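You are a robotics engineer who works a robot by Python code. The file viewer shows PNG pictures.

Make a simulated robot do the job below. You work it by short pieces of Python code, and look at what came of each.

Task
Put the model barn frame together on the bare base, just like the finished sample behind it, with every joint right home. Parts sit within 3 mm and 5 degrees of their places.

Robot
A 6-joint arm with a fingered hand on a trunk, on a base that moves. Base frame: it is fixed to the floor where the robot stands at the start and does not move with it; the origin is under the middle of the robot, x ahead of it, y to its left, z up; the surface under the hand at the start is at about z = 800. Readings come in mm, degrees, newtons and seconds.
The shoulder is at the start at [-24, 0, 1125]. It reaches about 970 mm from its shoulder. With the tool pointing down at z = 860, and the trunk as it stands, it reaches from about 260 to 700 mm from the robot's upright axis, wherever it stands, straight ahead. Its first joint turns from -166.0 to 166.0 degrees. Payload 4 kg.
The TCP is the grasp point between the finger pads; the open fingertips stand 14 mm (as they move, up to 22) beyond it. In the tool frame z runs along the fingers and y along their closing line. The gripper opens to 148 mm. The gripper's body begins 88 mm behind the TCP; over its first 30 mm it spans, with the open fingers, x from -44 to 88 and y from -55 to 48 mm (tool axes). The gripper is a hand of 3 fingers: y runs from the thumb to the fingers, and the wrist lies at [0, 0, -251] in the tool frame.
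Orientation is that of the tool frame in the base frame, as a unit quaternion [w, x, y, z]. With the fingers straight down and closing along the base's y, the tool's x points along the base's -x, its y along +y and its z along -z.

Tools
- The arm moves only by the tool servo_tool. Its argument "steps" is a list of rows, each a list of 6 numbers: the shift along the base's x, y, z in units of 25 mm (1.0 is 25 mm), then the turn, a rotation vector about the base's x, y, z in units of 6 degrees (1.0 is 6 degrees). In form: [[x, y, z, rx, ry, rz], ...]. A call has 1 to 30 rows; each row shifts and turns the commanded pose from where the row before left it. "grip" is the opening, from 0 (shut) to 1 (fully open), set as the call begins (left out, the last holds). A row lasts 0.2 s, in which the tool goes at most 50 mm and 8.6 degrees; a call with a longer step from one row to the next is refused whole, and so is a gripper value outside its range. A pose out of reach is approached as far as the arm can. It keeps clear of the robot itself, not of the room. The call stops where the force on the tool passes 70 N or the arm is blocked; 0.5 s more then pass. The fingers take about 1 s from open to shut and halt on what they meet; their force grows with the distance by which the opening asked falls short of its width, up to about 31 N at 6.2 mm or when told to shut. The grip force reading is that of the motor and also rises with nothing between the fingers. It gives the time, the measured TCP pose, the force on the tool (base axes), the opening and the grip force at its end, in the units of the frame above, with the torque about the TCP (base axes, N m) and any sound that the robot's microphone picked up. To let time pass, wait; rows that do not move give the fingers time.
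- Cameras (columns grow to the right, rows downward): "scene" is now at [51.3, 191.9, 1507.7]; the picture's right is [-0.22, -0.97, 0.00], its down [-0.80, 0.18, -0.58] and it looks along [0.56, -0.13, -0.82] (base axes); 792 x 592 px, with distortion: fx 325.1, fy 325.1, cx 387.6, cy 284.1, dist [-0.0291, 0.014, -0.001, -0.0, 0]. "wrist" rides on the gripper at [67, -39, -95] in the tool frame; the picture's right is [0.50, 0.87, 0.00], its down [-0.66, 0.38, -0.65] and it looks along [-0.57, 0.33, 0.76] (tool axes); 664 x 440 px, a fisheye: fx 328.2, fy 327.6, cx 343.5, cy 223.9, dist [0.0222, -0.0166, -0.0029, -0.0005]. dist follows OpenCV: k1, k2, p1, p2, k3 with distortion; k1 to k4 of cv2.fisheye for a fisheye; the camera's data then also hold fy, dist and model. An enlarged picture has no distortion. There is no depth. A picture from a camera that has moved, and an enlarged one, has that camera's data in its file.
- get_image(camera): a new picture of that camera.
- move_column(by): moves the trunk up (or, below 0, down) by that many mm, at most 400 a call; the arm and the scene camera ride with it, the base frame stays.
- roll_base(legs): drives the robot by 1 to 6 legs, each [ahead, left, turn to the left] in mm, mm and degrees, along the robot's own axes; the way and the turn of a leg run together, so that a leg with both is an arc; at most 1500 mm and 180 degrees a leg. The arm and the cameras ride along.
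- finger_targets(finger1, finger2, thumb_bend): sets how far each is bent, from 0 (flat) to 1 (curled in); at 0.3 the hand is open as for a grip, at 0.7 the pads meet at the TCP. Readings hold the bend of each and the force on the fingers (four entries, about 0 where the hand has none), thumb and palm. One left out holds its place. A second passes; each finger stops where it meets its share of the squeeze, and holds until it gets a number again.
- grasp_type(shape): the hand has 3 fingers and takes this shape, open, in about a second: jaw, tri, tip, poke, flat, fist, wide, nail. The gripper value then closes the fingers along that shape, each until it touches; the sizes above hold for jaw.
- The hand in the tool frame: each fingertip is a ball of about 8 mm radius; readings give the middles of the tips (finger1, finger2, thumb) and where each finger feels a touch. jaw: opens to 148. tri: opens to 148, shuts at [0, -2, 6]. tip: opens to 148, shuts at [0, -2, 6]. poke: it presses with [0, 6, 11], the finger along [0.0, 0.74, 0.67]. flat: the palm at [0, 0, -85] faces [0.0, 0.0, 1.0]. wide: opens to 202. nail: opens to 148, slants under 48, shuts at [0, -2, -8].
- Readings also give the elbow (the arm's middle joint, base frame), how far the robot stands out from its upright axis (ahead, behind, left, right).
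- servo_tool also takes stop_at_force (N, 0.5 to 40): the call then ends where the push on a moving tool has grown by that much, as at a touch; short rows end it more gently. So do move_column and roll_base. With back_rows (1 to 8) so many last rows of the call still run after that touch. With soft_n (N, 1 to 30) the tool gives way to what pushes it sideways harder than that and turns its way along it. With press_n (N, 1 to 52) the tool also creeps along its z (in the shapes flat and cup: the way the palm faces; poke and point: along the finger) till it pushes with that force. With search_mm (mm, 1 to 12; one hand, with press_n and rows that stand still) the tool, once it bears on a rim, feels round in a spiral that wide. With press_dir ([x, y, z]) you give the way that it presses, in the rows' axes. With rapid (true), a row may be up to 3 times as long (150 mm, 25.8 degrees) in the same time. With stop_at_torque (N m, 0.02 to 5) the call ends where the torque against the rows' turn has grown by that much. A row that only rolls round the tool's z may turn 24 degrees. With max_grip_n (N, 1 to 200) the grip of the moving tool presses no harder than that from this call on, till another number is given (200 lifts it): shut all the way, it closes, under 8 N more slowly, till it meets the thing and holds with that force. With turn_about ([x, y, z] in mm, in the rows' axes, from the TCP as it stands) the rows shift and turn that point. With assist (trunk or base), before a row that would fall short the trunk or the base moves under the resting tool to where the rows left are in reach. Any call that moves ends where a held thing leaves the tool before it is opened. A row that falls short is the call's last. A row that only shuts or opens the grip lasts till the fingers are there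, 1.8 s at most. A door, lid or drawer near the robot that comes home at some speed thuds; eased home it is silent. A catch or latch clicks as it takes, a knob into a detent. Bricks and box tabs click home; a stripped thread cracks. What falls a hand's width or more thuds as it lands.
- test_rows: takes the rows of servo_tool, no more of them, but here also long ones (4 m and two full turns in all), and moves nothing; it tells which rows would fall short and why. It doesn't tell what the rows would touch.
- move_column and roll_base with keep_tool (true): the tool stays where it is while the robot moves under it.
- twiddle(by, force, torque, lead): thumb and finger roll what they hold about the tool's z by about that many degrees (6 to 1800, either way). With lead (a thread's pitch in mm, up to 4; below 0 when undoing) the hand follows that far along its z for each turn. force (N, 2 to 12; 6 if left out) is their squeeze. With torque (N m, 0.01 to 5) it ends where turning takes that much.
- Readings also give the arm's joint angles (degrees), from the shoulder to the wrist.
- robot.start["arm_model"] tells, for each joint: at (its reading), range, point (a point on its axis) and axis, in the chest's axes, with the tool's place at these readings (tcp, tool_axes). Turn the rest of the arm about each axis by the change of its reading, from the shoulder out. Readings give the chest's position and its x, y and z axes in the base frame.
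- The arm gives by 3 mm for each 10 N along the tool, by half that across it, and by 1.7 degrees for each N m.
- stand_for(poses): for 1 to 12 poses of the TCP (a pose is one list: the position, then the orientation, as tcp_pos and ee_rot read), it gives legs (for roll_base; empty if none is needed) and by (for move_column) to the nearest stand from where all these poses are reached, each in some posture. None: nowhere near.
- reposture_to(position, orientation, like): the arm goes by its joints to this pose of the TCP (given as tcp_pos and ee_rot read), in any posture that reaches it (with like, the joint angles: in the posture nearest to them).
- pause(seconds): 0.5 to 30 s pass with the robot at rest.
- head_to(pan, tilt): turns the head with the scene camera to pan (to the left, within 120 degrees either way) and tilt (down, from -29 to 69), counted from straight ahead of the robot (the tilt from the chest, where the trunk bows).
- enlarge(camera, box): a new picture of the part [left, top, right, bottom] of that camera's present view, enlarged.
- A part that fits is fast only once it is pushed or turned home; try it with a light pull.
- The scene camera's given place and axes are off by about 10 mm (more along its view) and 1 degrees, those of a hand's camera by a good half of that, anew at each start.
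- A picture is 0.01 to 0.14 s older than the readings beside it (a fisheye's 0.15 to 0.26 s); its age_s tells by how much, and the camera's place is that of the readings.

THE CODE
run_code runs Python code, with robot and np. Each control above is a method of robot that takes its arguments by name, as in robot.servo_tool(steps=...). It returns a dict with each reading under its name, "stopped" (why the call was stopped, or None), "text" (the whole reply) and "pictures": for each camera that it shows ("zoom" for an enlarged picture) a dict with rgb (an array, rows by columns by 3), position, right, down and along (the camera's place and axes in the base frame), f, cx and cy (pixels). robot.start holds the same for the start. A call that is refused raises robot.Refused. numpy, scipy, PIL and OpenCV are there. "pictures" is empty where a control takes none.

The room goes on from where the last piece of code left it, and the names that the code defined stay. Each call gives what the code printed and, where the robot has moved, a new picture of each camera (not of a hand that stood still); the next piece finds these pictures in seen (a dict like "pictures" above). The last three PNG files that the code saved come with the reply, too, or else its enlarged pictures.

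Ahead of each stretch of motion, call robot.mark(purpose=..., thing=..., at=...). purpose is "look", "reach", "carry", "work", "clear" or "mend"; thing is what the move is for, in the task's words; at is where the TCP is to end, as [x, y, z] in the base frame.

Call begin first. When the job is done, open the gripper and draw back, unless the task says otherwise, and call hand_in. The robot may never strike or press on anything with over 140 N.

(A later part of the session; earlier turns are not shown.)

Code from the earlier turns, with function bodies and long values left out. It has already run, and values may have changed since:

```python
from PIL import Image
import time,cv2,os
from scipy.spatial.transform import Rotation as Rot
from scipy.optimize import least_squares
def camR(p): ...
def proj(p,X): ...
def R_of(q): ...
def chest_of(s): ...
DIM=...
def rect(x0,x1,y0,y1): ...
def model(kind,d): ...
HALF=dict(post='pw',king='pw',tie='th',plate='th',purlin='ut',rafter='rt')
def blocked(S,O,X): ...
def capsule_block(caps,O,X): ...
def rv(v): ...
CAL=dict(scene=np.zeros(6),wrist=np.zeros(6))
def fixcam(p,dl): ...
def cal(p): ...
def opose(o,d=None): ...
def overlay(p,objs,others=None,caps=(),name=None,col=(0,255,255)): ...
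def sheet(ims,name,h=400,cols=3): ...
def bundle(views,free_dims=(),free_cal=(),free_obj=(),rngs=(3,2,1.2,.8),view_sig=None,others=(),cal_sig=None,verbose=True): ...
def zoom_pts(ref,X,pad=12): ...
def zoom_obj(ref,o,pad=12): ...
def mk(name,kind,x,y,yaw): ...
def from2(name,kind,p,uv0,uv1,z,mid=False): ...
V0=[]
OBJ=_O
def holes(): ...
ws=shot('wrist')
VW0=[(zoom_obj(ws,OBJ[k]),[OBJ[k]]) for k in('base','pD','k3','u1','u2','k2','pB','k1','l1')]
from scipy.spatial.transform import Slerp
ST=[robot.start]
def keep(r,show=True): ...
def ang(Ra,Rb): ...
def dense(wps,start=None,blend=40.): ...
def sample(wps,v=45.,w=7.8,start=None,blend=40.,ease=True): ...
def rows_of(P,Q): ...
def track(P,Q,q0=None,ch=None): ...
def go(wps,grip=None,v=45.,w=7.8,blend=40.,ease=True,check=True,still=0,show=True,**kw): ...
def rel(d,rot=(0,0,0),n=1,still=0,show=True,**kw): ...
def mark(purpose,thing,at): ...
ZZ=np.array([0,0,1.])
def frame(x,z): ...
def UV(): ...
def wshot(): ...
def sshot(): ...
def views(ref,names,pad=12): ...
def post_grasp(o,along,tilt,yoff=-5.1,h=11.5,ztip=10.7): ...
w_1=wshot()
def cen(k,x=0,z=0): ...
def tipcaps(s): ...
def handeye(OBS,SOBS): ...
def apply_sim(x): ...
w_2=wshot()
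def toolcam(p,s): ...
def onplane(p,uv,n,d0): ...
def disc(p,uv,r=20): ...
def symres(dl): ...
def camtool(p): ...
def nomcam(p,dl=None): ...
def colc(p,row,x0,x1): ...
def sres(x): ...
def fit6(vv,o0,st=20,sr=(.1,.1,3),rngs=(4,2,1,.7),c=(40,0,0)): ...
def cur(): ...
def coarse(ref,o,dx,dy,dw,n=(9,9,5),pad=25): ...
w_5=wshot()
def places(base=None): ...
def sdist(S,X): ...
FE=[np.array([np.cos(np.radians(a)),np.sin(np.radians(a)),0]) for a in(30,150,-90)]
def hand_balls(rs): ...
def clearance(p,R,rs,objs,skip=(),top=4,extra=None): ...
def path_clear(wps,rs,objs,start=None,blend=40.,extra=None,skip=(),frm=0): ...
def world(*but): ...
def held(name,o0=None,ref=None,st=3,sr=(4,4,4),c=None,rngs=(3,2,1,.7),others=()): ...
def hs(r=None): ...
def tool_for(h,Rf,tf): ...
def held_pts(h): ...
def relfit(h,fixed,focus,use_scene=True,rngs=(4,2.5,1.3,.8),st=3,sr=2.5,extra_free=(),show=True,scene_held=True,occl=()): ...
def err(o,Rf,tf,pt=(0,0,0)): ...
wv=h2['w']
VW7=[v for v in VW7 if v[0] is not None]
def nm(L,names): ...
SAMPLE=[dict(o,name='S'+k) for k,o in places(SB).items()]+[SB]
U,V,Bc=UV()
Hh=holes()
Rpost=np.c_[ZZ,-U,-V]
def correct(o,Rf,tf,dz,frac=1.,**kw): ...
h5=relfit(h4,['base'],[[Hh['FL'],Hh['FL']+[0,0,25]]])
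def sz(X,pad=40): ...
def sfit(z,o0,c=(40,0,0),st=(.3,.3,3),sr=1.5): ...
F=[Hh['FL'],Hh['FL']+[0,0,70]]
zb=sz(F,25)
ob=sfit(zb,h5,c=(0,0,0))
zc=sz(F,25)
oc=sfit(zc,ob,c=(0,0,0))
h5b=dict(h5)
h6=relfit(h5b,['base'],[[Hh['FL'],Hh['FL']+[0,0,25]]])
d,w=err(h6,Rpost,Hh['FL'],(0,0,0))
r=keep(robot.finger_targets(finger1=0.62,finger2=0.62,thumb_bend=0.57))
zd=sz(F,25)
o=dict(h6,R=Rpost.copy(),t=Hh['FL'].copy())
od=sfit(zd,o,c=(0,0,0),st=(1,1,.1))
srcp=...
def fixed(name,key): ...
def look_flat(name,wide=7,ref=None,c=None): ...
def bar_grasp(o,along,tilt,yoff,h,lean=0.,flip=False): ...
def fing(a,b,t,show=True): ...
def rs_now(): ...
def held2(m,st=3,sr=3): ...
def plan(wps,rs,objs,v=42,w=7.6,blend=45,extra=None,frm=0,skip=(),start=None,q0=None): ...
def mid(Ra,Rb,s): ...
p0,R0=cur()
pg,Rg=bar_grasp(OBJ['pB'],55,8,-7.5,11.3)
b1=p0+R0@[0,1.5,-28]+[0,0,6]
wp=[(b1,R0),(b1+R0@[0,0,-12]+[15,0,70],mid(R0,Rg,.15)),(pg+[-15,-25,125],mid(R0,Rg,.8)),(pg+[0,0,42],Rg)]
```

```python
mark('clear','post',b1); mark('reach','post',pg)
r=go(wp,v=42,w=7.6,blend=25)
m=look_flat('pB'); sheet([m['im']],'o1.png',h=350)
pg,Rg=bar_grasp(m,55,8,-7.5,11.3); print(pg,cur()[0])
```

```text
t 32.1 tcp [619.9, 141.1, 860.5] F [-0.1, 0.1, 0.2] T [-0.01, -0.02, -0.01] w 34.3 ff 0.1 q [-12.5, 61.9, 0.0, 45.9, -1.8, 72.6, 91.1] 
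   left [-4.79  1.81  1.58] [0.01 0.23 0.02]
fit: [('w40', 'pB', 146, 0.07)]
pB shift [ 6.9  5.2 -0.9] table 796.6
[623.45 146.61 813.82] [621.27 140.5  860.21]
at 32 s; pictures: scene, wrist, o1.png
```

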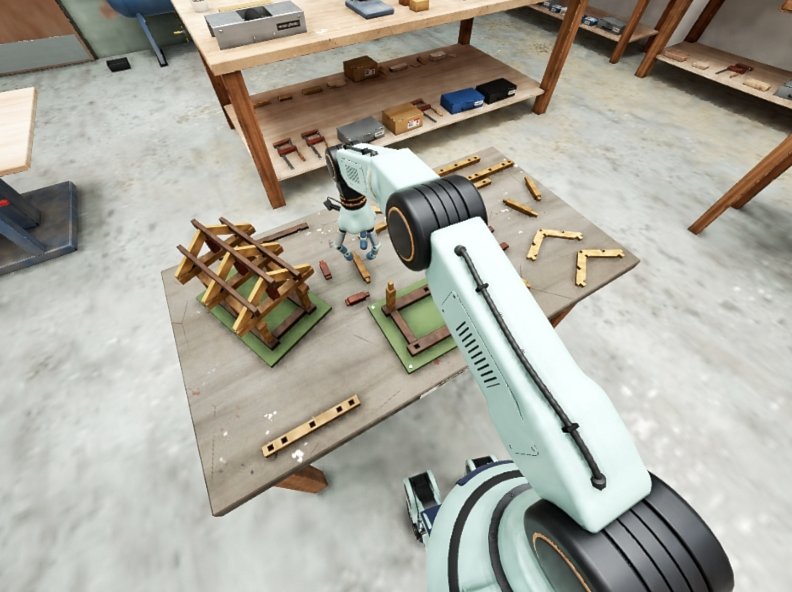

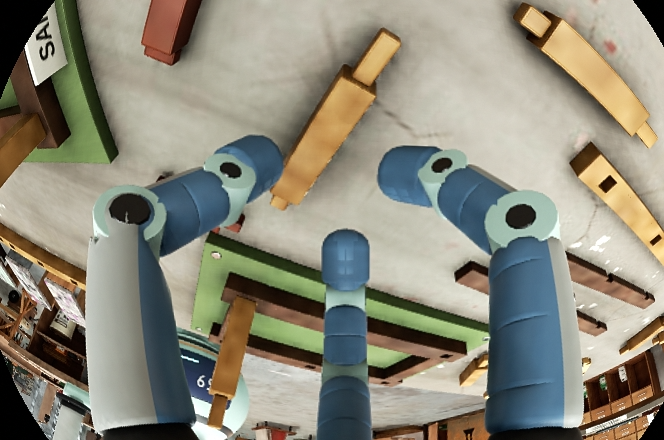

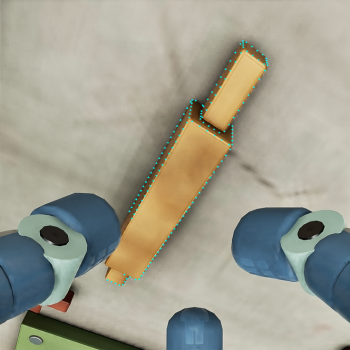

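```python
w=wshot(); print(camtool(w)[0],camtool(m['w'])[0])
m2=look_flat('pB',ref=w); 
for k in('pC','k1'): look_flat(k,ref=w,wide=9)
s=sshot(); vs=views(s,['pB','pC','k1']); 
for v in vs:
    o2=dict(v[1][0]); bundle([(v[0],[o2])],free_obj=[o2],rngs=(3,1.5),verbose=False); print(o2['name'],o2['xyw']-v[1][0]['xyw'])
print(ST[0]['chest position'],ST[0]['chest axes'],s['position'])
p,R=cur(); z=zoom_pts(s,[p],60); im=np.ascontiguousarray(z['rgb']).copy()
for T in ST[0]['fingertips']:
    X=p+R@np.array(T); u=proj(cal(z),X)[0]; cv2.circle(im,(int(u[0]),int(u[1])),int(8*z['f']/((X-z['position'])@z['along'])),(255,255,0),1)
Image.fromarray(im).save('o1.png')
```

```text
[621.27 140.5  860.21] [621.27 140.5  860.21]
fit: [('w41', 'pB', 143, 0.06)]
pB shift [ 6.9  5.2 -0.9] table 796.6
fit: [('w41', 'pC', 123, 0.09)]
pC shift [ 6.6  2.9 -1. ] table 797.6
fit: [('w41', 'k1', 65, 0.07)]
k1 shift [11.4 -0.1 -1.3] table 803.8
pB [-1.22  0.45 -0.06]
pC [-0.02  0.1   0.02]
k1 [-1.24  0.49  0.23]
[-53.4, 0.3, 1129.1] [[0.9912, 0.0, -0.1324], [0.0, 1.0, -0.0002], [0.1324, 0.0001, 0.9912]] [  51.6  192.1 1507.6]
at 32 s; pictures: o1.png
```

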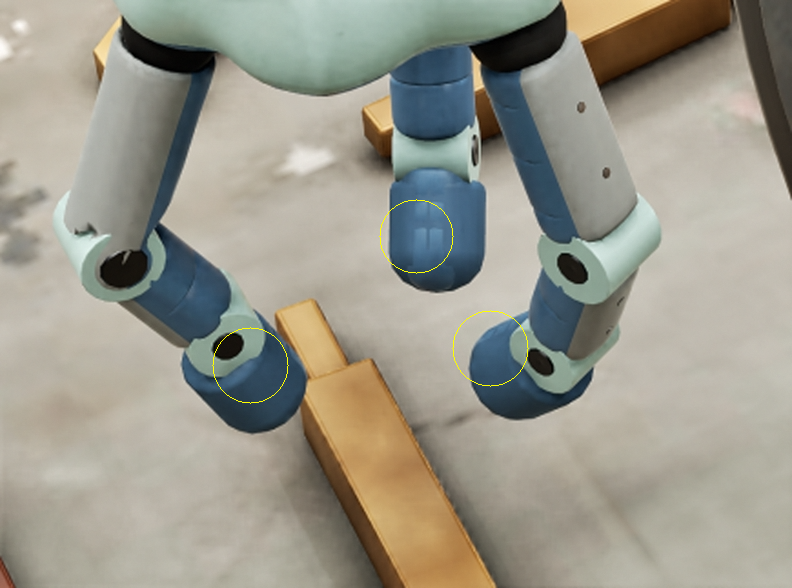

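```python
def descend(m,pg,Rg,v=16,h=16):
    p0,R0=cur(); r=go([(pg+[0,0,min(h,(p0[2]-pg[2])*.6)],Rg),(pg,Rg)],v=v,blend=8,show=False)
    print('F',r['force'],'ff',r['finger forces'],r['stopped']); return r
def recheck(m,pt):
    o=dict(OBJ[m['name']]); w=wshot(); mm=dict(m); mm['prior']=(m['R'].copy(),m['t'].copy(),np.array([4,4,3.]),np.array([.3,.3,2])); z=zoom_obj(w,mm,14)
    vs=[(z,[mm])]+([(w,[mm])] if m['kind'] not in('post','king') else [])
    bundle(vs,free_obj=[mm],rngs=(4,2.5,1.2,.7)); p,R=camtool(w); mm['Rt']=R.T@mm['R']; mm['tt']=(mm['t']-p)@R; mm['im']=overlay(vs[-1][0],[mm],caps=w['caps']); mm['zt']=mm['t'][2]-DIM[HALF[m['kind']]]/2
    g=mm['tt']+mm['Rt']@np.array(pt,float); print('grasp point in tool',g.round(1),'tip height',round((p+R@[0,0,6])[2]-mm['zt'],1),'axis',mm['Rt'][:,0].round(3)); mm['g']=g; return mm
mark('reach','post',pg)
descend(m,pg,Rg); mm=recheck(m,(55,0,0))
if abs(mm['g'][1]+7.5)<2.8 and abs(mm['g'][0])<4 and mm['g'][2]<10.3:
    fing(.65,.65,.8); h=held2(mm); sheet([mm['im'],h['im']],'o1.png',h=330)
else: sheet([mm['im']],'o1.png',h=330)
```

```text
F [-0.5, -0.2, 2.7] ff [2.8, 0.1, 0.0, 0.0, 0.0, 0.0] None
fit: [('w43', 'pB', 175, 0.07)]
grasp point in tool [ 1.5 -7.6  7.7] tip height 10.7 axis [ 0.99 -0.01 -0.14]
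F [0.6, 0.6, 5.7] {'bend': [0.64, 0.64, 0.66], 'finger forces': [7.8, 5.6, 0.0, 0.0, 9.9, 0.0], 'fingertips': [[15.1, 9.4, 6.6], [-14.5, 9.6, 7.0], [-0.1, -18.9, 7.5]], 'touch': [[15.0, 5.1, 10.7], [-14.7, 3.7, 6.7], [-0.2, -13.7, 8.0]]}
fit: [('w44', 'pB', 132, 0.07)]
in hand [-53.6  -5.4  15.5] turned 0.6
at 35 s; pictures: scene, wrist, o1.png
```

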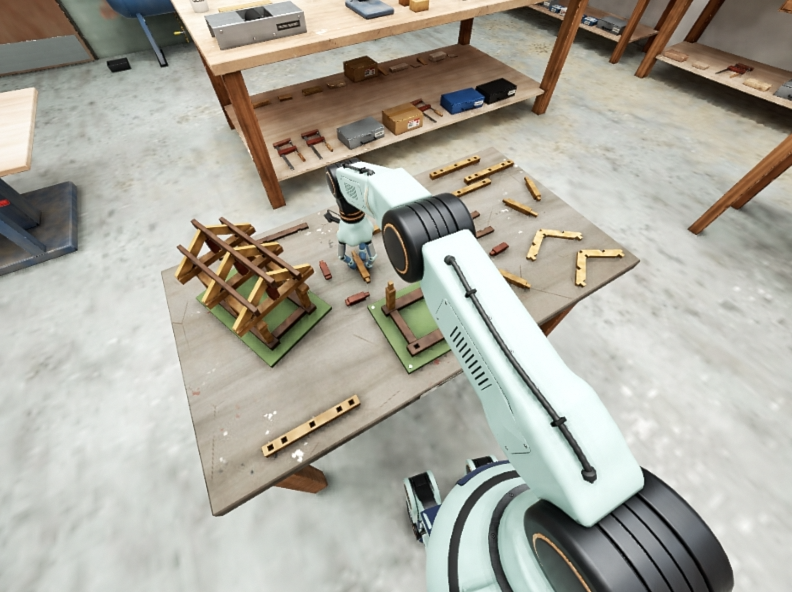

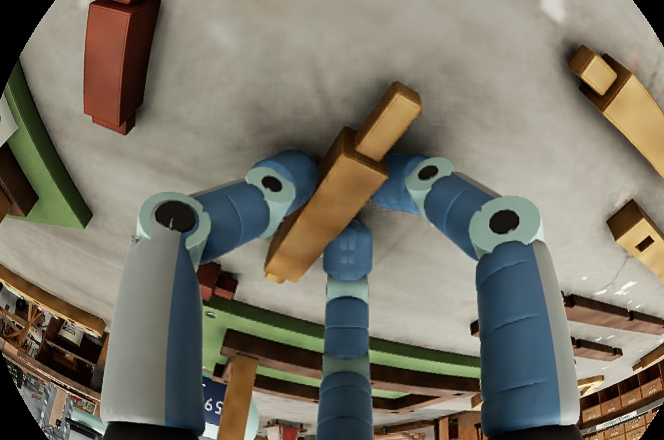

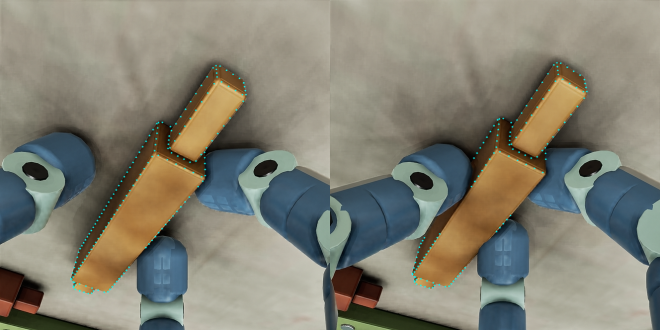

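```python
def carry(wp,h,thing,at,v=42,w=7.6,blend=40,need=5.,frm=3,objs=None):
    qs,inf,c=plan(wp,rs_now(),objs or world(h['name']),v,w,blend,extra=held_pts(h),frm=frm)
    if c[0][1][0]<need: print('NOT MOVED'); return None
    mark('carry',thing,at); r=go(wp,v=v,w=w,blend=blend,show=False); print('F',r['force'],'ff',r['finger forces'],'left',(wp[-1][0]-cur()[0]).round(1),r['stopped']); return r
def standing(): return [k for k,o in OBJ.items() if 'key' in o]
def post_measure(h,hk,**kw):
    o=relfit(h,['base'],[[Hh[hk],Hh[hk]+[0,0,25]]],occl=standing(),**kw); err(o,Rpost,Hh[hk],(-12.8,0,0)); return o
hk='NL'; pi_,Ri=tool_for(h,Rpost,Hh[hk]); p0,R0=cur()
wp=[(p0+[0,0,55],R0),(np.array([545,85,960.]),mid(R0,Ri,.35)),(np.array([400,15,990.]),mid(R0,Ri,.85)),(pi_+[0,0,60],Ri),(pi_+[0,0,21],Ri)]
if carry(wp,h,'post',pi_): h2=post_measure(h,hk,rngs=(6,4,2.5,1.3,.8))
```

```text
{'err': 0.0, 'margin': [139.0, 51.0, 40.0, 106.0, 21.0, 80.0], 'maxstep': 14.0, 'n': 20, 'end': [21.0, 55.0, 0.0, 104.0, 53.0, 93.0, -79.0]} 
  [('base', (8.2, 'held', '56/56')), ('table', (33.1, 'held', '3/56')), ('pA', (35.0, 'held', '28/56')), ('k2', (43.2, 'held', '3/56')), ('pC', (53.9, 'held', '3/56'))]
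F [-0.1, 0.1, 0.6] ff [4.0, 5.4, 0.0, 0.0, 9.4, 0.1] left [ 2.9 -0.3  2.8] None
fit: [('w45', 'pB', 152, 0.11), ('w45', 'pB', 58, 0.1), ('w45', 'base', 20, 0.08), ('w45', 'base', 77, 0.31), ('s46', 'pB', 141, 0.1), ('s46', 'base', 110, 0.1), ('s46', 'base', 408, 0.09)]
VD {45: array([-3.92, -1.52, -1.98, -0.39,  0.11, -0.47]), 46: array([-0.08,  0.5 ,  1.48,  0.09,  0.04,  0.01])} tool offset (model-read) [-3.67 -2.13 -0.03] in hand [-54.72  -9.3   11.83] moved [-1.16 -3.91 -3.62] 7.244850948847149
to go (u,v,z) [ 11.36   5.44 -17.57] turn (u,v,z) [ 5.03 -4.48  3.33]
at 39 s; pictures: scene, wrist, o1.png
```

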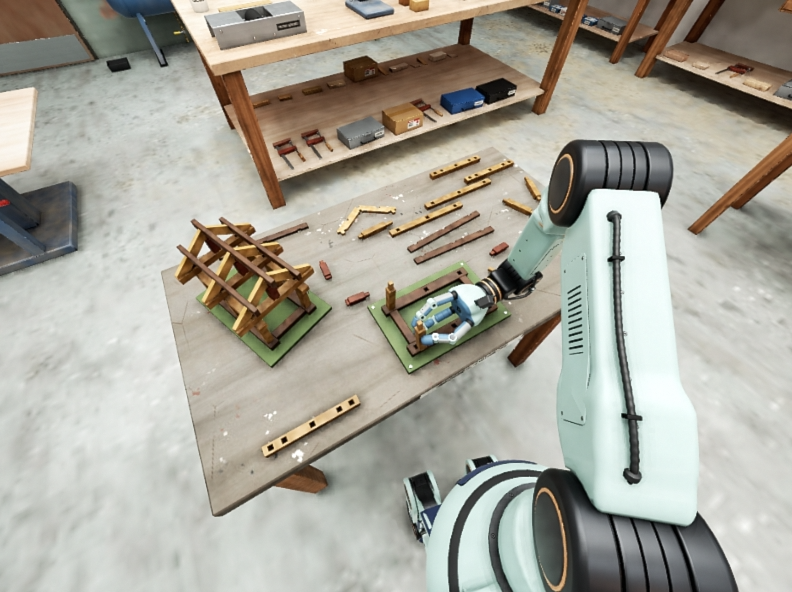

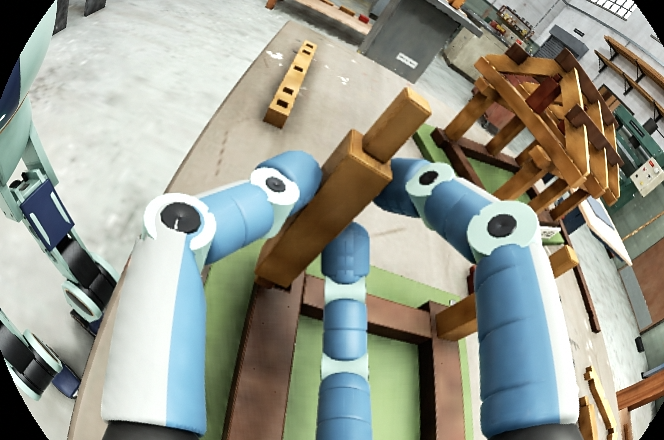

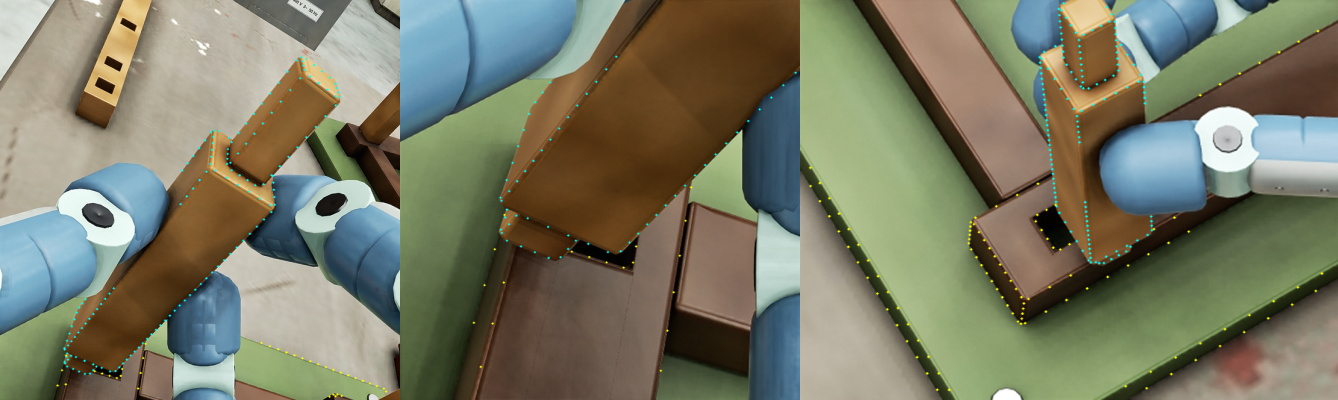

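```python
hs(); pf,Rf=tool_for(h2,Rpost,Hh[hk]); c=clearance(pf,Rf,[22,22,34],world('pB')); print(c)
if c[0][1][0]>4:
    mark('carry','post',pf)
    correct(h2,Rpost,Hh[hk],12.8+4,show=False); h3=post_measure(h2,hk)
```

```text
{'bend': [0.64, 0.64, 0.66], 'finger forces': [4.0, 5.4, 0.0, 0.0, 9.4, 0.1], 'fingertips': [[13.2, 12.2, 7.0], [-16.1, 9.5, 6.5], [0.6, -17.8, 7.8]], 'touch': [[14.1, 6.6, 8.4], [-15.7, 3.3, 6.0], [0.4, -13.2, 8.2]]}
[('base', (16.9, 'f2m')), ('table', (32.6, 'f2m')), ('pD', (42.4, 'wrist')), ('pA', (75.3, 'f2m'))]
move [ 6.06  1.7  -0.59] [ 6.1  -2.85  3.33]
fit: [('w47', 'pB', 154, 0.12), ('w47', 'pB', 57, 0.12), ('w47', 'base', 11, 0.08), ('w47', 'base', 33, 0.39), ('s48', 'pB', 120, 0.09), ('s48', 'base', 115, 0.11), ('s48', 'base', 420, 0.1)]
VD {47: array([-3.27, -0.52, -0.3 , -0.51,  0.22, -0.76]), 48: array([-0.52, -0.07,  1.08,  0.05,  0.06, -0.01])} tool offset (model-read) [-1.92 -1.37 -1.69] in hand [-54.87  -9.32  11.88] moved [-0.15 -0.02  0.04] 0.28101624753065113
to go (u,v,z) [ -0.49   1.36 -17.62] turn (u,v,z) [ 0.35 -0.17 -0.2 ]
at 40 s; pictures: scene, wrist, o1.png
```

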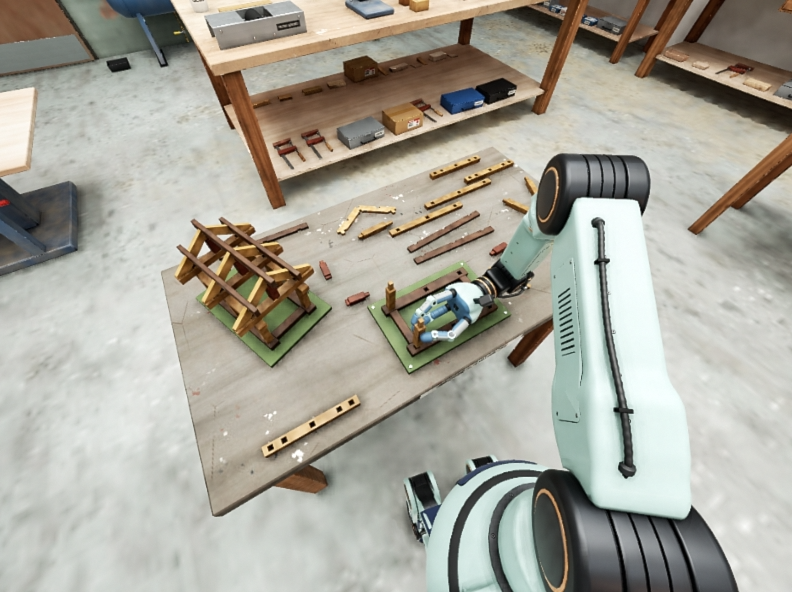

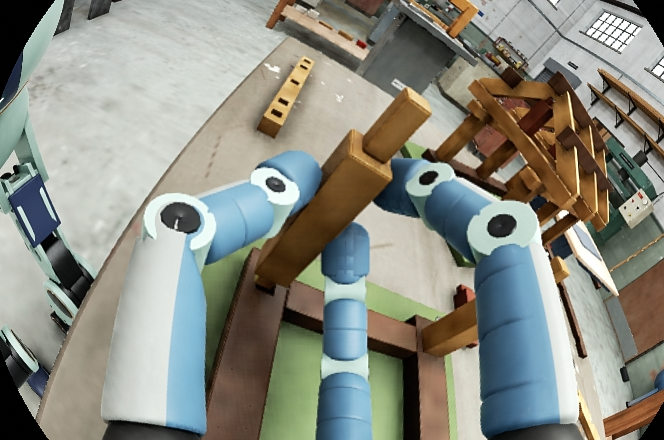

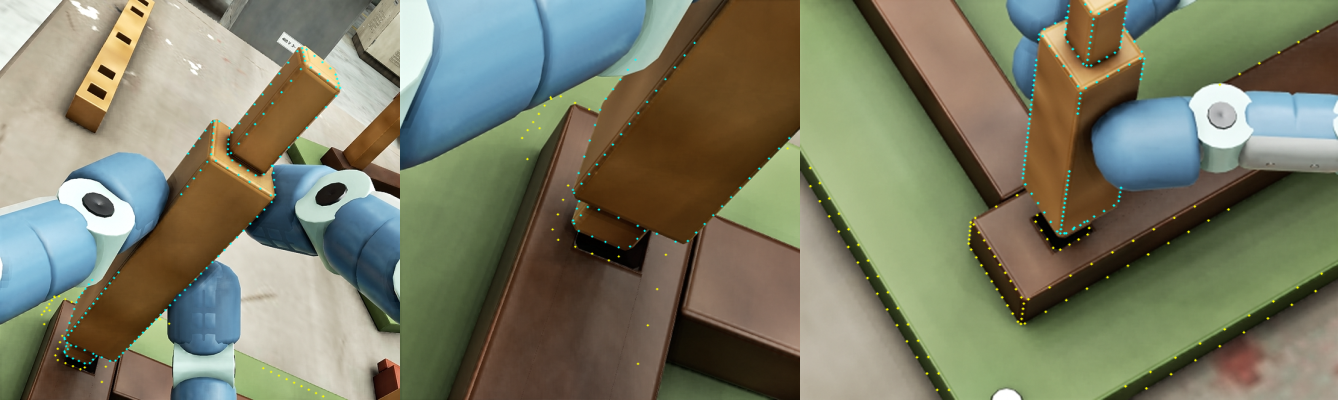

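```python
srcv2=r'''
_model0=_model0 if '_model0' in globals() else model
def occl_solids(kind):
    S=list(model(kind,DIM)[1]); d=DIM
    if kind=='base': S+=[(rect(-d['a'],d['a'],s*d['pitch']-10.5,s*d['pitch']+10.5),d['bh'],d['bh']+d['sh']-1.5) for s in(-1,1)]
    return S
def samples(p,o,others=(),step_px=7,caps=(),pose=None):
    E=model(o['kind'],DIM)[0]; S=occl_solids(o['kind']); R,t=pose or opose(o); H,W=p['rgb'].shape[:2]
    L=np.linalg.norm(E[:,1]-E[:,0],axis=1); idx=[];ts=[]
    for i in np.where(L>2.5)[0]:
        m=min(.35,1.3/L[i]); s=np.linspace(m,1-m,max(2,int(L[i]/1.0))); idx.append(np.full(len(s),i)); ts.append(s)
    idx=np.concatenate(idx); ts=np.concatenate(ts); Xl=E[idx,0]+(E[idx,1]-E[idx,0])*ts[:,None]; X=Xl@R.T+t
    e=X-p['position']; dist=np.linalg.norm(e,axis=1); uv=proj(p,X)
    ok=(uv[:,0]>4)&(uv[:,0]<W-5)&(uv[:,1]>4)&(uv[:,1]<H-5)&(e@p['along']>.25*dist)
    k=np.where(ok)[0]; kk=[]; last=-1
    for j in k:
        if last<0 or idx[j]!=idx[last] or (np.hypot(*(uv[j]-uv[last]))>=step_px and (ts[j]-ts[last])*L[idx[j]]>=(1.5 if L[idx[j]]<30 else 3)): kk.append(j); last=j
    k=np.array(kk,int); idx,ts,Xl,X,uv,e,dist=idx[k],ts[k],Xl[k],X[k],uv[k],e[k],dist[k]
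    if len(k)==0: return idx,ts,uv,uv,ts
    ok=~blocked(S,(p['position']-t)@R,Xl)
    for q in others:
        if q is o: continue
        R2,t2=opose(q); ok&=~blocked(occl_solids(q['kind']),(p['position']-t2)@R2,(X-t2)@R2)
    if len(caps): ok&=~capsule_block(caps,p['position'],X)
    dX=(E[idx,1]-E[idx,0])@R.T; dX/=np.linalg.norm(dX,axis=1,keepdims=True)
    tg=proj(p,X+.3*dX)-uv; tg/=np.maximum(1e-9,np.linalg.norm(tg,axis=1,keepdims=True))
    nn=np.cross(e/dist[:,None],dX); sn=np.linalg.norm(nn,axis=1,keepdims=True); nn/=np.maximum(1e-9,sn); ok&=sn[:,0]>.15
    nrm=np.c_[-tg[:,1],tg[:,0]]; sc=np.abs(((proj(p,X+.3*nn)-uv)*nrm).sum(1))/.3
    return idx[ok],ts[ok],uv[ok],nrm[ok],sc[ok]
def tipcaps(s):
    R=R_of(s['ee_rot']); t=np.array(s['tcp_pos']); caps=[]
    for i,(T,e) in enumerate(zip(np.array(s['fingertips'],float),FE)):
        r=T@e; Dp=e*(min(r+10,80))+ZZ*((-12-.2*max(0,r-30)) if i<2 else -17); K=e*((44+.29*r) if i<2 else (50+.22*r))+ZZ*(-43 if i<2 else -46); M=e*36+ZZ*-88
        caps+=[(R@T+t,R@Dp+t,11.),(R@Dp+t,R@K+t,11.),(R@K+t,R@M+t,12.5),(R@M+t,R@(e*30-ZZ*110)+t,17.)]
    caps.append((R@np.array([0,0,-128.])+t,R@np.array([0,0,-260.])+t,46.))
    return caps
def gradmaps(z,sig=1.5):
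    if 'gm' not in z:
        lab=cv2.GaussianBlur(cv2.cvtColor(np.ascontiguousarray(z['rgb']).astype(np.float32)/255,cv2.COLOR_RGB2Lab),(0,0),sig)
        z['gm']=(cv2.Sobel(lab,cv2.CV_32F,1,0),cv2.Sobel(lab,cv2.CV_32F,0,1))
    return z['gm']
def coarse_shift(pics,objs,others,half=7,step=1.4,c0=(0,0,0)):
    """world shift of objs that best matches the edges in pics"""
    data=[]
    for z in pics:
        pc=cal(z); pc['position']=pc['position']-np.array(c0,float); Xs=[];Ns=[]
        for o in objs:
            idx,ts,uv,nr,sc=samples(pc,o,others,caps=[(a-np.array(c0),b-np.array(c0),r) for a,b,r in z.get('caps',())]); E=model(o['kind'],DIM)[0]; R,t=opose(o)
            if len(idx): Xs.append((E[idx,0]+(E[idx,1]-E[idx,0])*ts[:,None])@R.T+t); Ns.append(nr)
        if Xs: data.append((pc,np.concatenate(Xs),np.concatenate(Ns),gradmaps(z)))
    g=np.arange(-half,half+.01,step); G=np.array(np.meshgrid(g,g,g)).reshape(3,-1).T; sc=np.zeros(len(G))
    for pc,X,nr,gm in data:
        q=proj(pc,(X[None]+G[:,None]).reshape(-1,3)).astype(np.float32).reshape(len(G),len(X),2)
        gx=cv2.remap(gm[0],q[...,0],q[...,1],cv2.INTER_LINEAR); gy=cv2.remap(gm[1],q[...,0],q[...,1],cv2.INTER_LINEAR)
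        sc+=np.sqrt(np.linalg.norm(gx*nr[None,:,:1]+gy*nr[None,:,1:],axis=2)).sum(1)
    return G[sc.argmax()]+np.array(c0,float)
def shifted(p,d):
    """same picture with its camera (and hand) moved by d"""
    q=dict(p); q['position']=p['position']+d; q['caps']=[(a+d,b+d,r) for a,b,r in p.get('caps',())]; q['sh']=d; return q
def zoom_pts(ref,X,pad=12):
    pc=cal(ref); X=np.atleast_2d(X); X=X[(X-pc['position'])@pc['along']>5]
    if len(X)==0: return None
    uv=proj(pc,X); H,W=ref['rgb'].shape[:2]; m=pad*ref['f']/np.linalg.norm(X.mean(0)-pc['position'])
    b=[max(0,int(uv[:,0].min()-m)),max(0,int(uv[:,1].min()-m)),min(W,int(uv[:,0].max()+m)+1),min(H,int(uv[:,1].max()+m)+1)]
    if b[2]-b[0]<12 or b[3]-b[1]<12: return None
    z=robot.enlarge(camera=ref['cam'],box=b)['pictures']['zoom']; z['cam']=ref['cam']; z['vid']=ref['vid']; z['caps']=ref.get('caps',()); z['position']=ref['position'].copy()
    for k in('right','down','along'): z[k]=ref[k]
    return z
LOG=[]
def relfit(h,fixed,focus,use_scene=True,rngs=(3,2,1.2,.7),st=2,sr=2,extra_free=(),show=True,scene_held=True,occl=(),half=7,inhand=True,cols=3,hpx=360):
    """pose of the held part in the model frame of the fixed parts; focus = lists of points to zoom on"""
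    w0=wshot(); p0,R=camtool(w0); o=dict(h); o['R']=R@h['Rt']; o['t']=p0+R@h['tt']; short=o['kind'] in('post','king')
    z=zoom_obj(w0,o,10) if short else None
    if inhand:
        o['prior']=(o['R'].copy(),o['t'].copy(),3,np.full(3,5.)); bundle([(z if short else w0,[o])],free_obj=[o],rngs=(5,3.5,2,1),verbose=False)
    fx=[OBJ[k] for k in fixed]; oc=[OBJ[k] for k in occl if k not in fixed]
    d=-coarse_shift([w0],fx,fx+oc+[o],half); w=shifted(w0,d); p=p0+d; o['t']=o['t']+d; o['prior']=(o['R'].copy(),o['t'].copy(),st,np.full(3,sr)); vs=[]; pics=[]
    if short: z=shifted(z,d); vs.append((z,[o])); pics.append(z)
    for F in focus:
        zf=zoom_pts(w,F,22)
        if zf is not None: vs.append((zf,[o]+fx)); pics.append(zf)
    vs.append((w,fx+([] if short else [o])))
    if not short: pics.append(w)
    oth=[o]+fx+oc
    r=bundle(vs,free_obj=[o],rngs=rngs[:2],view_sig=(2.5,.5),others=oth,verbose=False)
    d2=fixcam(cal(w),r['VD'][w['vid']])['position']-cal(w)['position']
    if use_scene:
        s=sshot(); s['caps']=[(a+d+d2,b+d+d2,r_+1) for a,b,r_ in s['caps']]
        for F in focus:
            zs=zoom_pts(s,F,45)
            if zs is not None: vs.append((zs,([o] if scene_held else [])+fx)); pics.append(zs)
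        zs=zoom_obj(s,OBJ['base'])
        if zs is not None: vs.append((zs,fx))
    r=bundle(vs,free_obj=[o]+[OBJ[k] for k in extra_free],rngs=rngs,view_sig=(2.5,.5),others=oth,verbose=False)
    o['VD']=r['VD']; o['sd']=r['sd']; o['w']=w
    wc=fixcam(cal(w),r['VD'][w['vid']]); Rw=camR(wc).T@camR(cal(w)); pw=wc['position']+Rw@(p-cal(w)['position']); Rtool=Rw@R
    o['tool']=(pw,Rtool); o['Rt']=Rtool.T@o['R']; o['tt']=(o['t']-pw)@Rtool; o['off']=pw-p0; LOG.append((ST[0]['joint angles'],chest_of(ST[0]),p0,R,pw,Rtool))
    ims=[]
    for z in pics:
        q=fixcam(cal(z),r['VD'][z['vid']]); im=np.ascontiguousarray(z['rgb']).copy()
        for ob,col in [(o,(0,255,255))]+[(f,(255,255,0)) for f in fx]:
            for u in samples(q,ob,oth,step_px=6,caps=z['caps'])[2]: cv2.circle(im,(int(round(u[0]*8)),int(round(u[1]*8))),12 if 'model' not in z else 7,col,-1,cv2.LINE_AA,3)
        ims.append(im)
    o['ims']=ims; sheet(ims[1:] if short else ims,'o1.png',h=hpx,cols=cols)
    if show: print('res',[(len(e),round(float(np.median(np.abs(e))),2)) for e in r['rr'] if len(e)>25],'off',o['off'].round(1),'in hand',o['tt'].round(1),'moved',(o['tt']-h['tt']).round(1),round(ang(o['Rt'],h['Rt']),1))
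    return o
'''
open('libv2.py','w').write(srcv2); exec(srcv2)
t0=time.time(); h3=post_measure(h3,hk); print(time.time()-t0,h3['VD'])
```

```text
res [(137, 0.12), (43, 0.11), (33, 0.09), (93, 0.36), (35, 0.21), (165, 0.09), (590, 0.12)] off [-2.5 -5.8 -1.4] in hand [-54.8  -9.3  11.9] moved [ 0.1 -0.  -0. ] 0.1
to go (u,v,z) [  3.21   4.47 -18.25] turn (u,v,z) [-0.48 -1.62 -0.03]
16.75437331199646 {49: array([ 2.09, -0.1 , -2.9 ,  0.24, -0.43,  0.63]), 50: array([ 1.4 ,  4.21,  1.94,  0.35, -0.06,  0.08])}
at 40 s; pictures: o1.png
```

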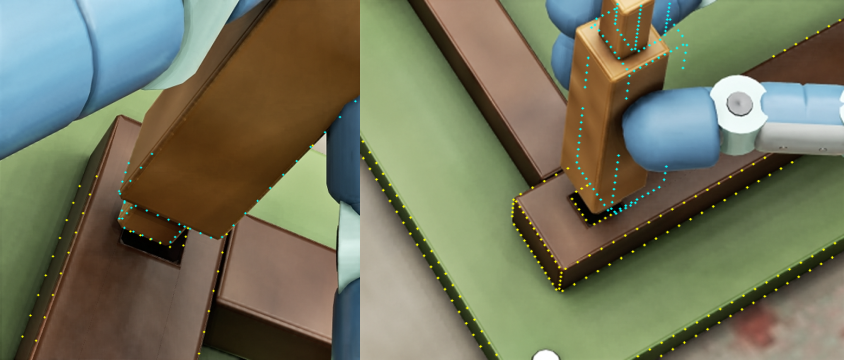

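```python
s2=open('libv2.py').read()
s2=s2.replace("def coarse_shift(pics,objs,others,half=7,step=1.4,c0=(0,0,0)):","def coarse_shift(pics,objs,others,half=7,step=1.4,c0=(0,0,0),score=False):").replace("axis=2)).sum(1)\n    return G","axis=2)).mean(1)\n    if score: return G,sc\n    return G")
old=s2[s2.index("    d=-coarse_shift([w0]"):s2.index("w=shifted(w0,d)")]
new='''    d0=np.array(h.get('off',OFF0[0]),float); w1=shifted(w0,d0); o['t']=o['t']+d0
    G,sc=coarse_shift([w1],fx,fx+oc+[o],half,1.0 if half<6 else 1.4,score=True); sc=sc[::-1]/sc.std()
    if use_scene:
        s=sshot(); cp=s['caps']
        if scene_held:
            s['caps']=[(a+d0,b+d0,r_) for a,b,r_ in cp]; zs=zoom_obj(s,o,40); q=coarse_shift([zs],[o],fx+oc+[o],half,1.0 if half<6 else 1.4,score=True)[1]; sc=sc+q/max(1e-6,q.std())
    sc=sc-.5*(G**2).sum(1)/half**2; o['t']=o['t']-d0; d=d0+G[sc.argmax()]; '''
s2=s2.replace(old,new)
old=s2[s2.index("    r=bundle(vs,free_obj=[o],rngs=rngs[:2]"):s2.index("        for F in focus:\n            zs=")]
s2=s2.replace(old,"    if use_scene:\n        s['caps']=[(a+d,b+d,r_+1) for a,b,r_ in cp]\n").replace("LOG=[]","LOG=[]; OFF0=[np.array([-2.,-1.5,-1])]").replace("if not short: pics.append(w)","pics.append(w)")
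open('libv2.py','w').write(s2); exec(s2)
h3.pop('off'); h3=post_measure(h3,hk,half=5); print(h3['VD'])
```

```text
res [(134, 0.1), (38, 0.11), (31, 0.12), (95, 0.49), (115, 0.11), (164, 0.09), (591, 0.09)] off [-2.3 -0.9 -3.9] in hand [-54.5  -9.4  11.6] moved [ 0.3 -0.  -0.2] 0.4
to go (u,v,z) [  1.32   0.24 -16.01] turn (u,v,z) [-0.48 -1.35  0.6 ]
{51: array([ 0.15, -1.74, -1.02, -0.52,  0.01,  0.95]), 52: array([-0.39,  2.28,  1.76,  0.21,  0.06, -0.  ])}
at 40 s; pictures: o1.png
```

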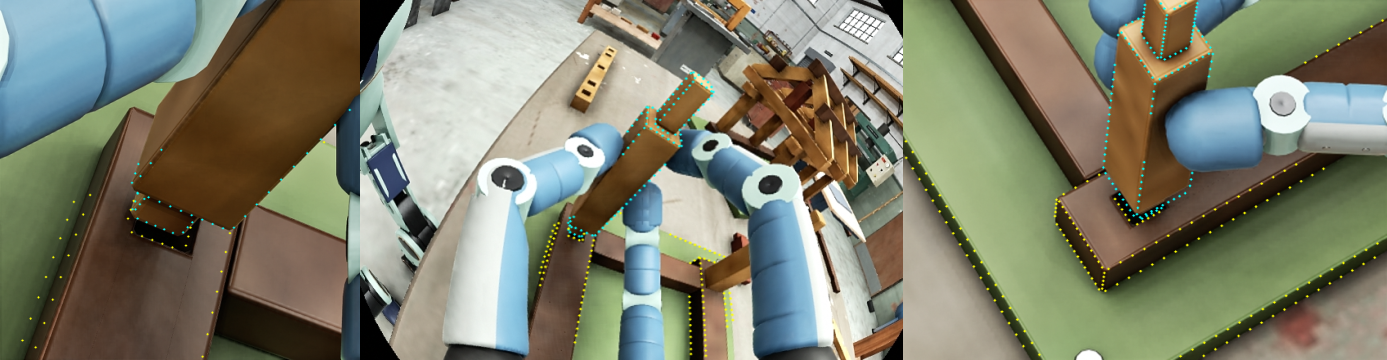

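```python
w=wshot(); s=sshot(); za=zoom_pts(w,[Hh[hk],Hh[hk]+[0,0,15]],18); zb=zoom_pts(s,[Hh[hk],Hh[hk]+[0,0,15]],22)
print({k:za[k] for k in('f','cx','cy')},{k:zb[k] for k in('f','cx','cy')})
Image.fromarray(np.concatenate([cv2.resize(za['rgb'],(588,588)),zb['rgb']],1)).save('o1.png')
```

```text
{'f': 2412.7, 'cx': 973.2, 'cy': -82.0} {'f': 4844.1, 'cx': -43.5, 'cy': -608.2}
at 40 s; pictures: o1.png
```

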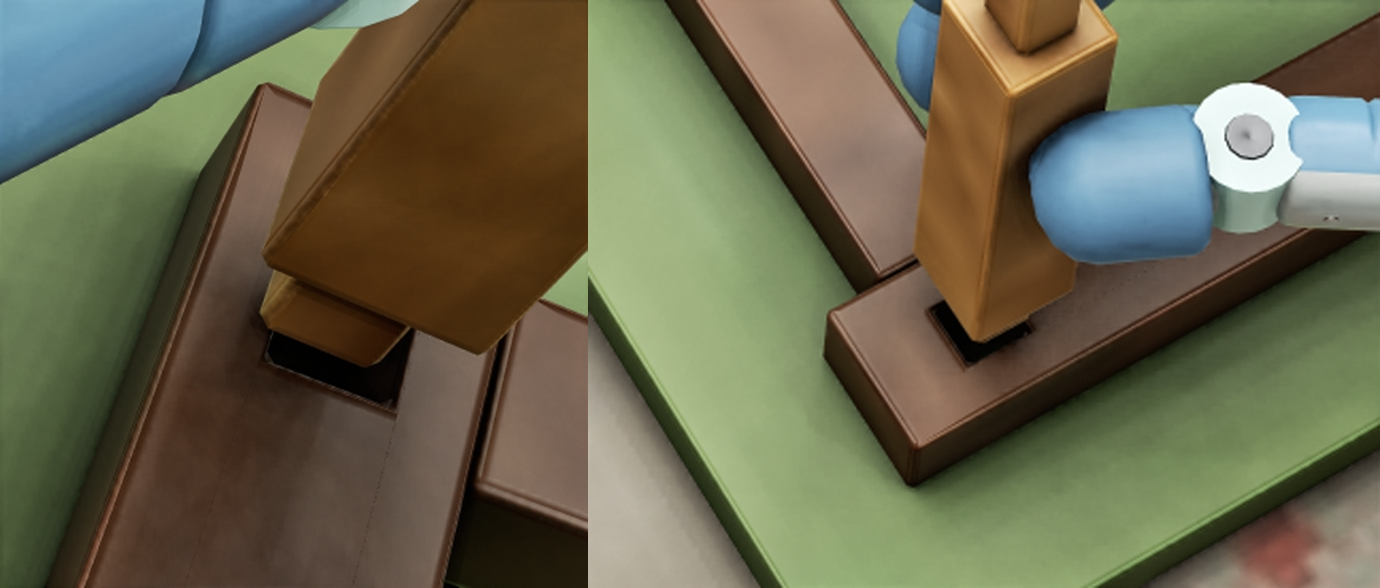

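```python
k=664/588; Hc=Hh[hk]; hh=DIM['hh']/2; sw=DIM['sw']/2; e=DIM['sL']/2-DIM['pitch']
Xw=np.array([Hc-U*hh-V*hh,Hc+U*hh-V*hh,Hc-U*sw+V*e,Hc-U*sw+V*e-ZZ*DIM['sh']]); uw_=np.array([(262,362),(396,412),(262,82),(198,175)])*k
Xs=np.array([Hc-U*hh+V*hh,Hc+U*hh+V*hh,Hc-U*hh-V*hh,Hc-U*sw+V*e,Hc+U*sw+V*e]); us_=np.array([(968,367),(927,308),(1035,333),(916,449),(826,314)])-[588,0]
pw_=DIM['pw']/2; pt_=DIM['pt']/2
Lw=np.array([(0,pw_,pw_),(0,-pw_,pw_),(-12.8,pt_,pt_),(-12.8,-pt_,pt_)]); lw_=np.array([(263,264),(479,354),(262,328),(375,369)])*k
Ls=np.array([(0,pw_,-pw_),(0,-pw_,-pw_),(0,pw_,pw_),(79.7,pw_,-pw_),(79.7,pw_,pw_)]); ls_=np.array([(980,344),(914,259),(1076,291),(1010,97),(1118,36)])-[588,0]
def res(x):
    cw=cal(za); cw['position']=cw['position']+x[:3]; cs=cal(zb); cs['cx']+=x[3]; cs['cy']+=x[4]
    R=rv(x[8:11])@Rpost; t=Hc+x[5]*U+x[6]*V+x[7]*ZZ
    return np.r_[(proj(cw,Xw)-uw_).ravel()/14,(proj(cw,Lw@R.T+t)-lw_).ravel()/14,(proj(cs,Xs)-us_).ravel()/6.5,(proj(cs,Ls@R.T+t)-ls_).ravel()/6.5]
sol=least_squares(res,np.r_[np.zeros(7),17,0,0,0]); print(sol.x,'\n',sol.fun)
print(za['position'],w['position'],h3['w']['sh'])
```

```text
[-4.05 -3.57 -0.51 -2.31  4.56 -1.68 -0.91 17.36 -0.6   1.44  0.1 ] 
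 [-0.34 -0.31 -0.86 -0.27 -0.25  0.07 -0.36  0.22  0.61  0.15  0.62  0.39  0.44 -0.28 -0.06  0.03  0.01 -0.37  0.36 -0.22 -0.96 -0.29 -0.25 -0.15 -0.14 -0.42
  0.08  0.97  0.52 -0.17  0.44  0.72 -0.01 -0.26 -0.05  0.19]
[334.1 -40.2 974.6] [334.1 -40.2 974.6] [-2.  -0.5 -5. ]
at 40 s; pictures: none, as the robot has not moved
```

```python
def register(w,objs,others,half=9,rngs=(5,3,2,1.2),c0=(0,0,0),extra=()):
    """camera pose of a wrist picture in the model frame"""
    pc=cal(w); objs=[o for o in objs if np.linalg.norm(opose(o)[1]-pc['position'])<520 and len(samples(pc,o,caps=w['caps'])[0])>15]
    near=sorted(objs,key=lambda o:np.linalg.norm(opose(o)[1]-pc['position']))[:6]
    d=-coarse_shift([w],near,others,half,1.5,c0=-np.array(c0,float)); w1=shifted(w,d)
    r=bundle([(w1,objs)]+[(shifted(z,d),ob) for z,ob in extra],rngs=rngs,view_sig=(4,1.),others=others,verbose=False); q=fixcam(cal(w1),r['VD'][w['vid']])
    e=np.concatenate(r['rr']); print(w['vid'],'n',len(e),'med',round(float(np.median(np.abs(e))),2),'dpos',(q['position']-pc['position']).round(1),'drot',np.degrees(Rot.from_matrix(camR(q).T@camR(pc)).as_rotvec()).round(2),'sd',r['sd'].round(2))
    return q,objs
def ov(q,objs,others,caps):
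    im=np.ascontiguousarray(q['rgb']).copy()
    for o in objs:
        for u in samples(q,o,others,step_px=5,caps=caps)[2]: cv2.circle(im,(int(round(u[0]*8)),int(round(u[1]*8))),6,(0,255,255),-1,cv2.LINE_AA,3)
    return im
lying=[o for k,o in OBJ.items() if k not in('pA','pB','u1','u2','u3')]
Sfix=[o for o in SAMPLE if o['kind']!='purlin']
REG=[]; ims=[]; t0=time.time()
hb=dict(h3); 
for w_,c0,ex in [(ws,(0,0,0),[OBJ['pB']]),(w_1,(0,0,0),[]),(w_2,(0,0,0),[]),(w_5,(0,0,0),[]),(wv,(0,0,0),[OBJ['pB']]),(m['w'],(-6,-4,5),[OBJ['pB'],OBJ['pA']]),(w,(-4,-3,0),[OBJ['pA']])]:
    w_['caps']=tipcaps(w_['st']); oth=SAMPLE+[OBJ['base']]+ex+([h3] if w_ is w else [])
    q,ob=register(w_,lying+ex+Sfix,oth,c0=c0,half=6); REG.append((w_,q)); ims.append(ov(q,ob,oth,[(a+q['position']-cal(w_)['position'],b+q['position']-cal(w_)['position'],r_) for a,b,r_ in w_['caps']]))
print(time.time()-t0); sheet(ims[-3:]+[ims[2]],'o1.png',h=440,cols=2)
```

```text
11 n 327 med 0.21 dpos [-3.   0.5  1.5] drot [-0.02 -0.16  0.07] sd [2.77 2.49 1.01 0.29 0.3  0.13]
12 n 537 med 0.57 dpos [-2.5 -4.8 -1.4] drot [-0.42 -0.59  0.03] sd [0.73 0.73 0.32 0.11 0.1  0.06]
14 n 469 med 0.52 dpos [-1.2 -3.9 -0. ] drot [-0.45  0.35  0.1 ] sd [0.5  0.62 0.22 0.11 0.09 0.06]
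22 n 322 med 0.16 dpos [ 0.  -4.7  1.5] drot [-0.06 -0.02  0.09] sd [0.43 0.33 0.25 0.07 0.08 0.06]
26 n 919 med 0.51 dpos [-1.3 -1.8  4. ] drot [-0.33 -0.02  0.11] sd [0.21 0.22 0.17 0.05 0.04 0.04]
40 n 728 med 0.23 dpos [-9.8 -6.4  8.8] drot [ 1.4  -0.61  1.14] sd [0.15 0.16 0.08 0.05 0.04 0.02]
53 n 494 med 0.42 dpos [-3.2  0.6  0.6] drot [-1.38  0.54 -0.45] sd [0.24 0.29 0.22 0.06 0.05 0.04]
38.792654275894165
at 40 s; pictures: o1.png
```

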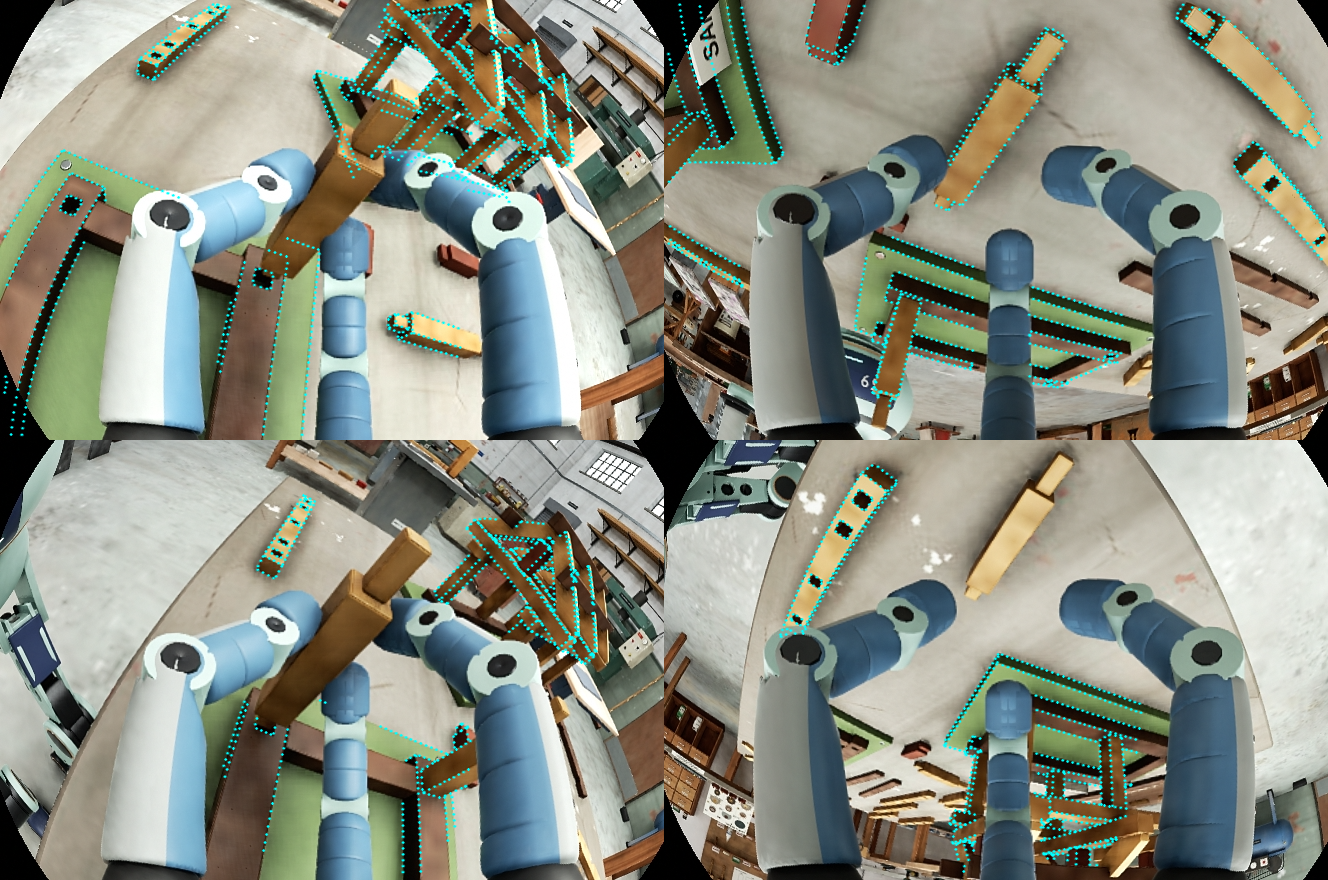

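```python
DIM.update(cy=105.,cw=19.5,ch=13.6)
_b=open('libv.py').read()
_b=_b.replace("for s in(-1,1) for k in(-1,0,1)]\n","for s in(-1,1) for k in(-1,0,1)]\n        i_=d['a']-d['sw']/2; S+=[(rect(-i_,i_,s*d['cy']-d['cw']/2,s*d['cy']+d['cw']/2),d['bh'],d['bh']+d['ch']) for s in(-1,1)]\n"); open('libv.py','w').write(_b)
exec(_b[_b.index('def model'):_b.index('HALF=')])
s2=open('libv2.py').read()
s2=s2[:s2.index("    if kind=='base': S+=")]+s2[s2.index("    return S\ndef samples"):]
s2=s2.replace("G,sc=coarse_shift([w1],fx,fx+oc+[o],half,1.0 if half<6 else 1.4,score=True); sc=sc[::-1]/sc.std()","zl=[z_ for z_ in [zoom_pts(w1,F,40) for F in focus] if z_ is not None]\n    for z_ in zl: gradmaps(z_,3.5)\n    G,sc=coarse_shift(zl or [w1],fx,fx+oc+[o],half,1.0 if half<6 else 1.4,score=True); sc=sc[::-1]/sc.std()")
s2=s2.replace("zf=zoom_pts(w,F,22)","zf=zoom_pts(w,F,32)").replace("    vs.append((w,fx+([] if short else [o])))\n","    if not short: vs.append((w,[o]))\n")
s2=s2.replace("    r=bundle(vs,free_obj=[o]+[OBJ[k] for k in extra_free],rngs=rngs,view_sig=(2.5,.5),others=oth,verbose=False)","    r=bundle(vs,free_obj=[o],rngs=rngs[:2],view_sig=(2.5,.8),others=oth,verbose=False); vs.append((w,fx))\n    r=bundle(vs,free_obj=[o]+[OBJ[k] for k in extra_free],rngs=rngs[1:],view_sig=(2.5,.8),others=oth,verbose=False,VD0=r['VD'])")
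open('libv2.py','w').write(s2); exec(s2)
_b=_b.replace("cal_sig=None,verbose=True)","cal_sig=None,verbose=True,VD0={})").replace("VD={v:np.zeros(6) for v in vids}","VD={v:np.array(VD0.get(v,np.zeros(6))) for v in vids}"); open('libv.py','w').write(_b); exec(_b[_b.index('def bundle'):_b.index('VID=[0]')])
r=bundle([V0[0],VW0[0],VW7[-1],VW7[-2]],free_dims=['cy','cw','ch','sw','sh','hh','sL'],rngs=(2.5,1.5,1,.7),view_sig=(4,1),others=[h2] and [])
print({k:round(float(DIM[k]),2) for k in ['cy','cw','ch','sw','sh','hh','sL']})
Hh=holes(); fixed('pA','postFL')
h3['off']=np.array([-3.,-2,-1]); t0=time.time(); h3=post_measure(h3,hk,half=5); print(h3['VD'],time.time()-t0)
```

```text
fit: [('s1', 'base', 913, 0.11), ('w11', 'base', 799, 0.12), ('w26', 'base', 82, 0.03), ('w26', 'base', 68, 0.03)]
{'cy': 105.14, 'cw': 19.28, 'ch': 15.74, 'sw': 25.45, 'sh': 15.81, 'hh': 11.24, 'sL': 249.36}
res [(132, 0.09), (43, 0.09), (58, 0.11), (115, 0.09), (211, 0.08), (671, 0.11), (135, 0.41)] off [-1.9 -0.9 -3.6] in hand [-54.5  -9.4  11.7] moved [ 0. -0.  0.] 0.1
to go (u,v,z) [  0.9    0.52 -16.23] turn (u,v,z) [-0.34 -1.29  0.38]
{55: array([ 0.93, -2.04, -0.77, -0.57, -0.07,  0.78]), 56: array([-1.03,  0.2 ,  1.53,  0.05,  0.09, -0.07])} 37.1665403842926
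at 40 s; pictures: o1.png
```

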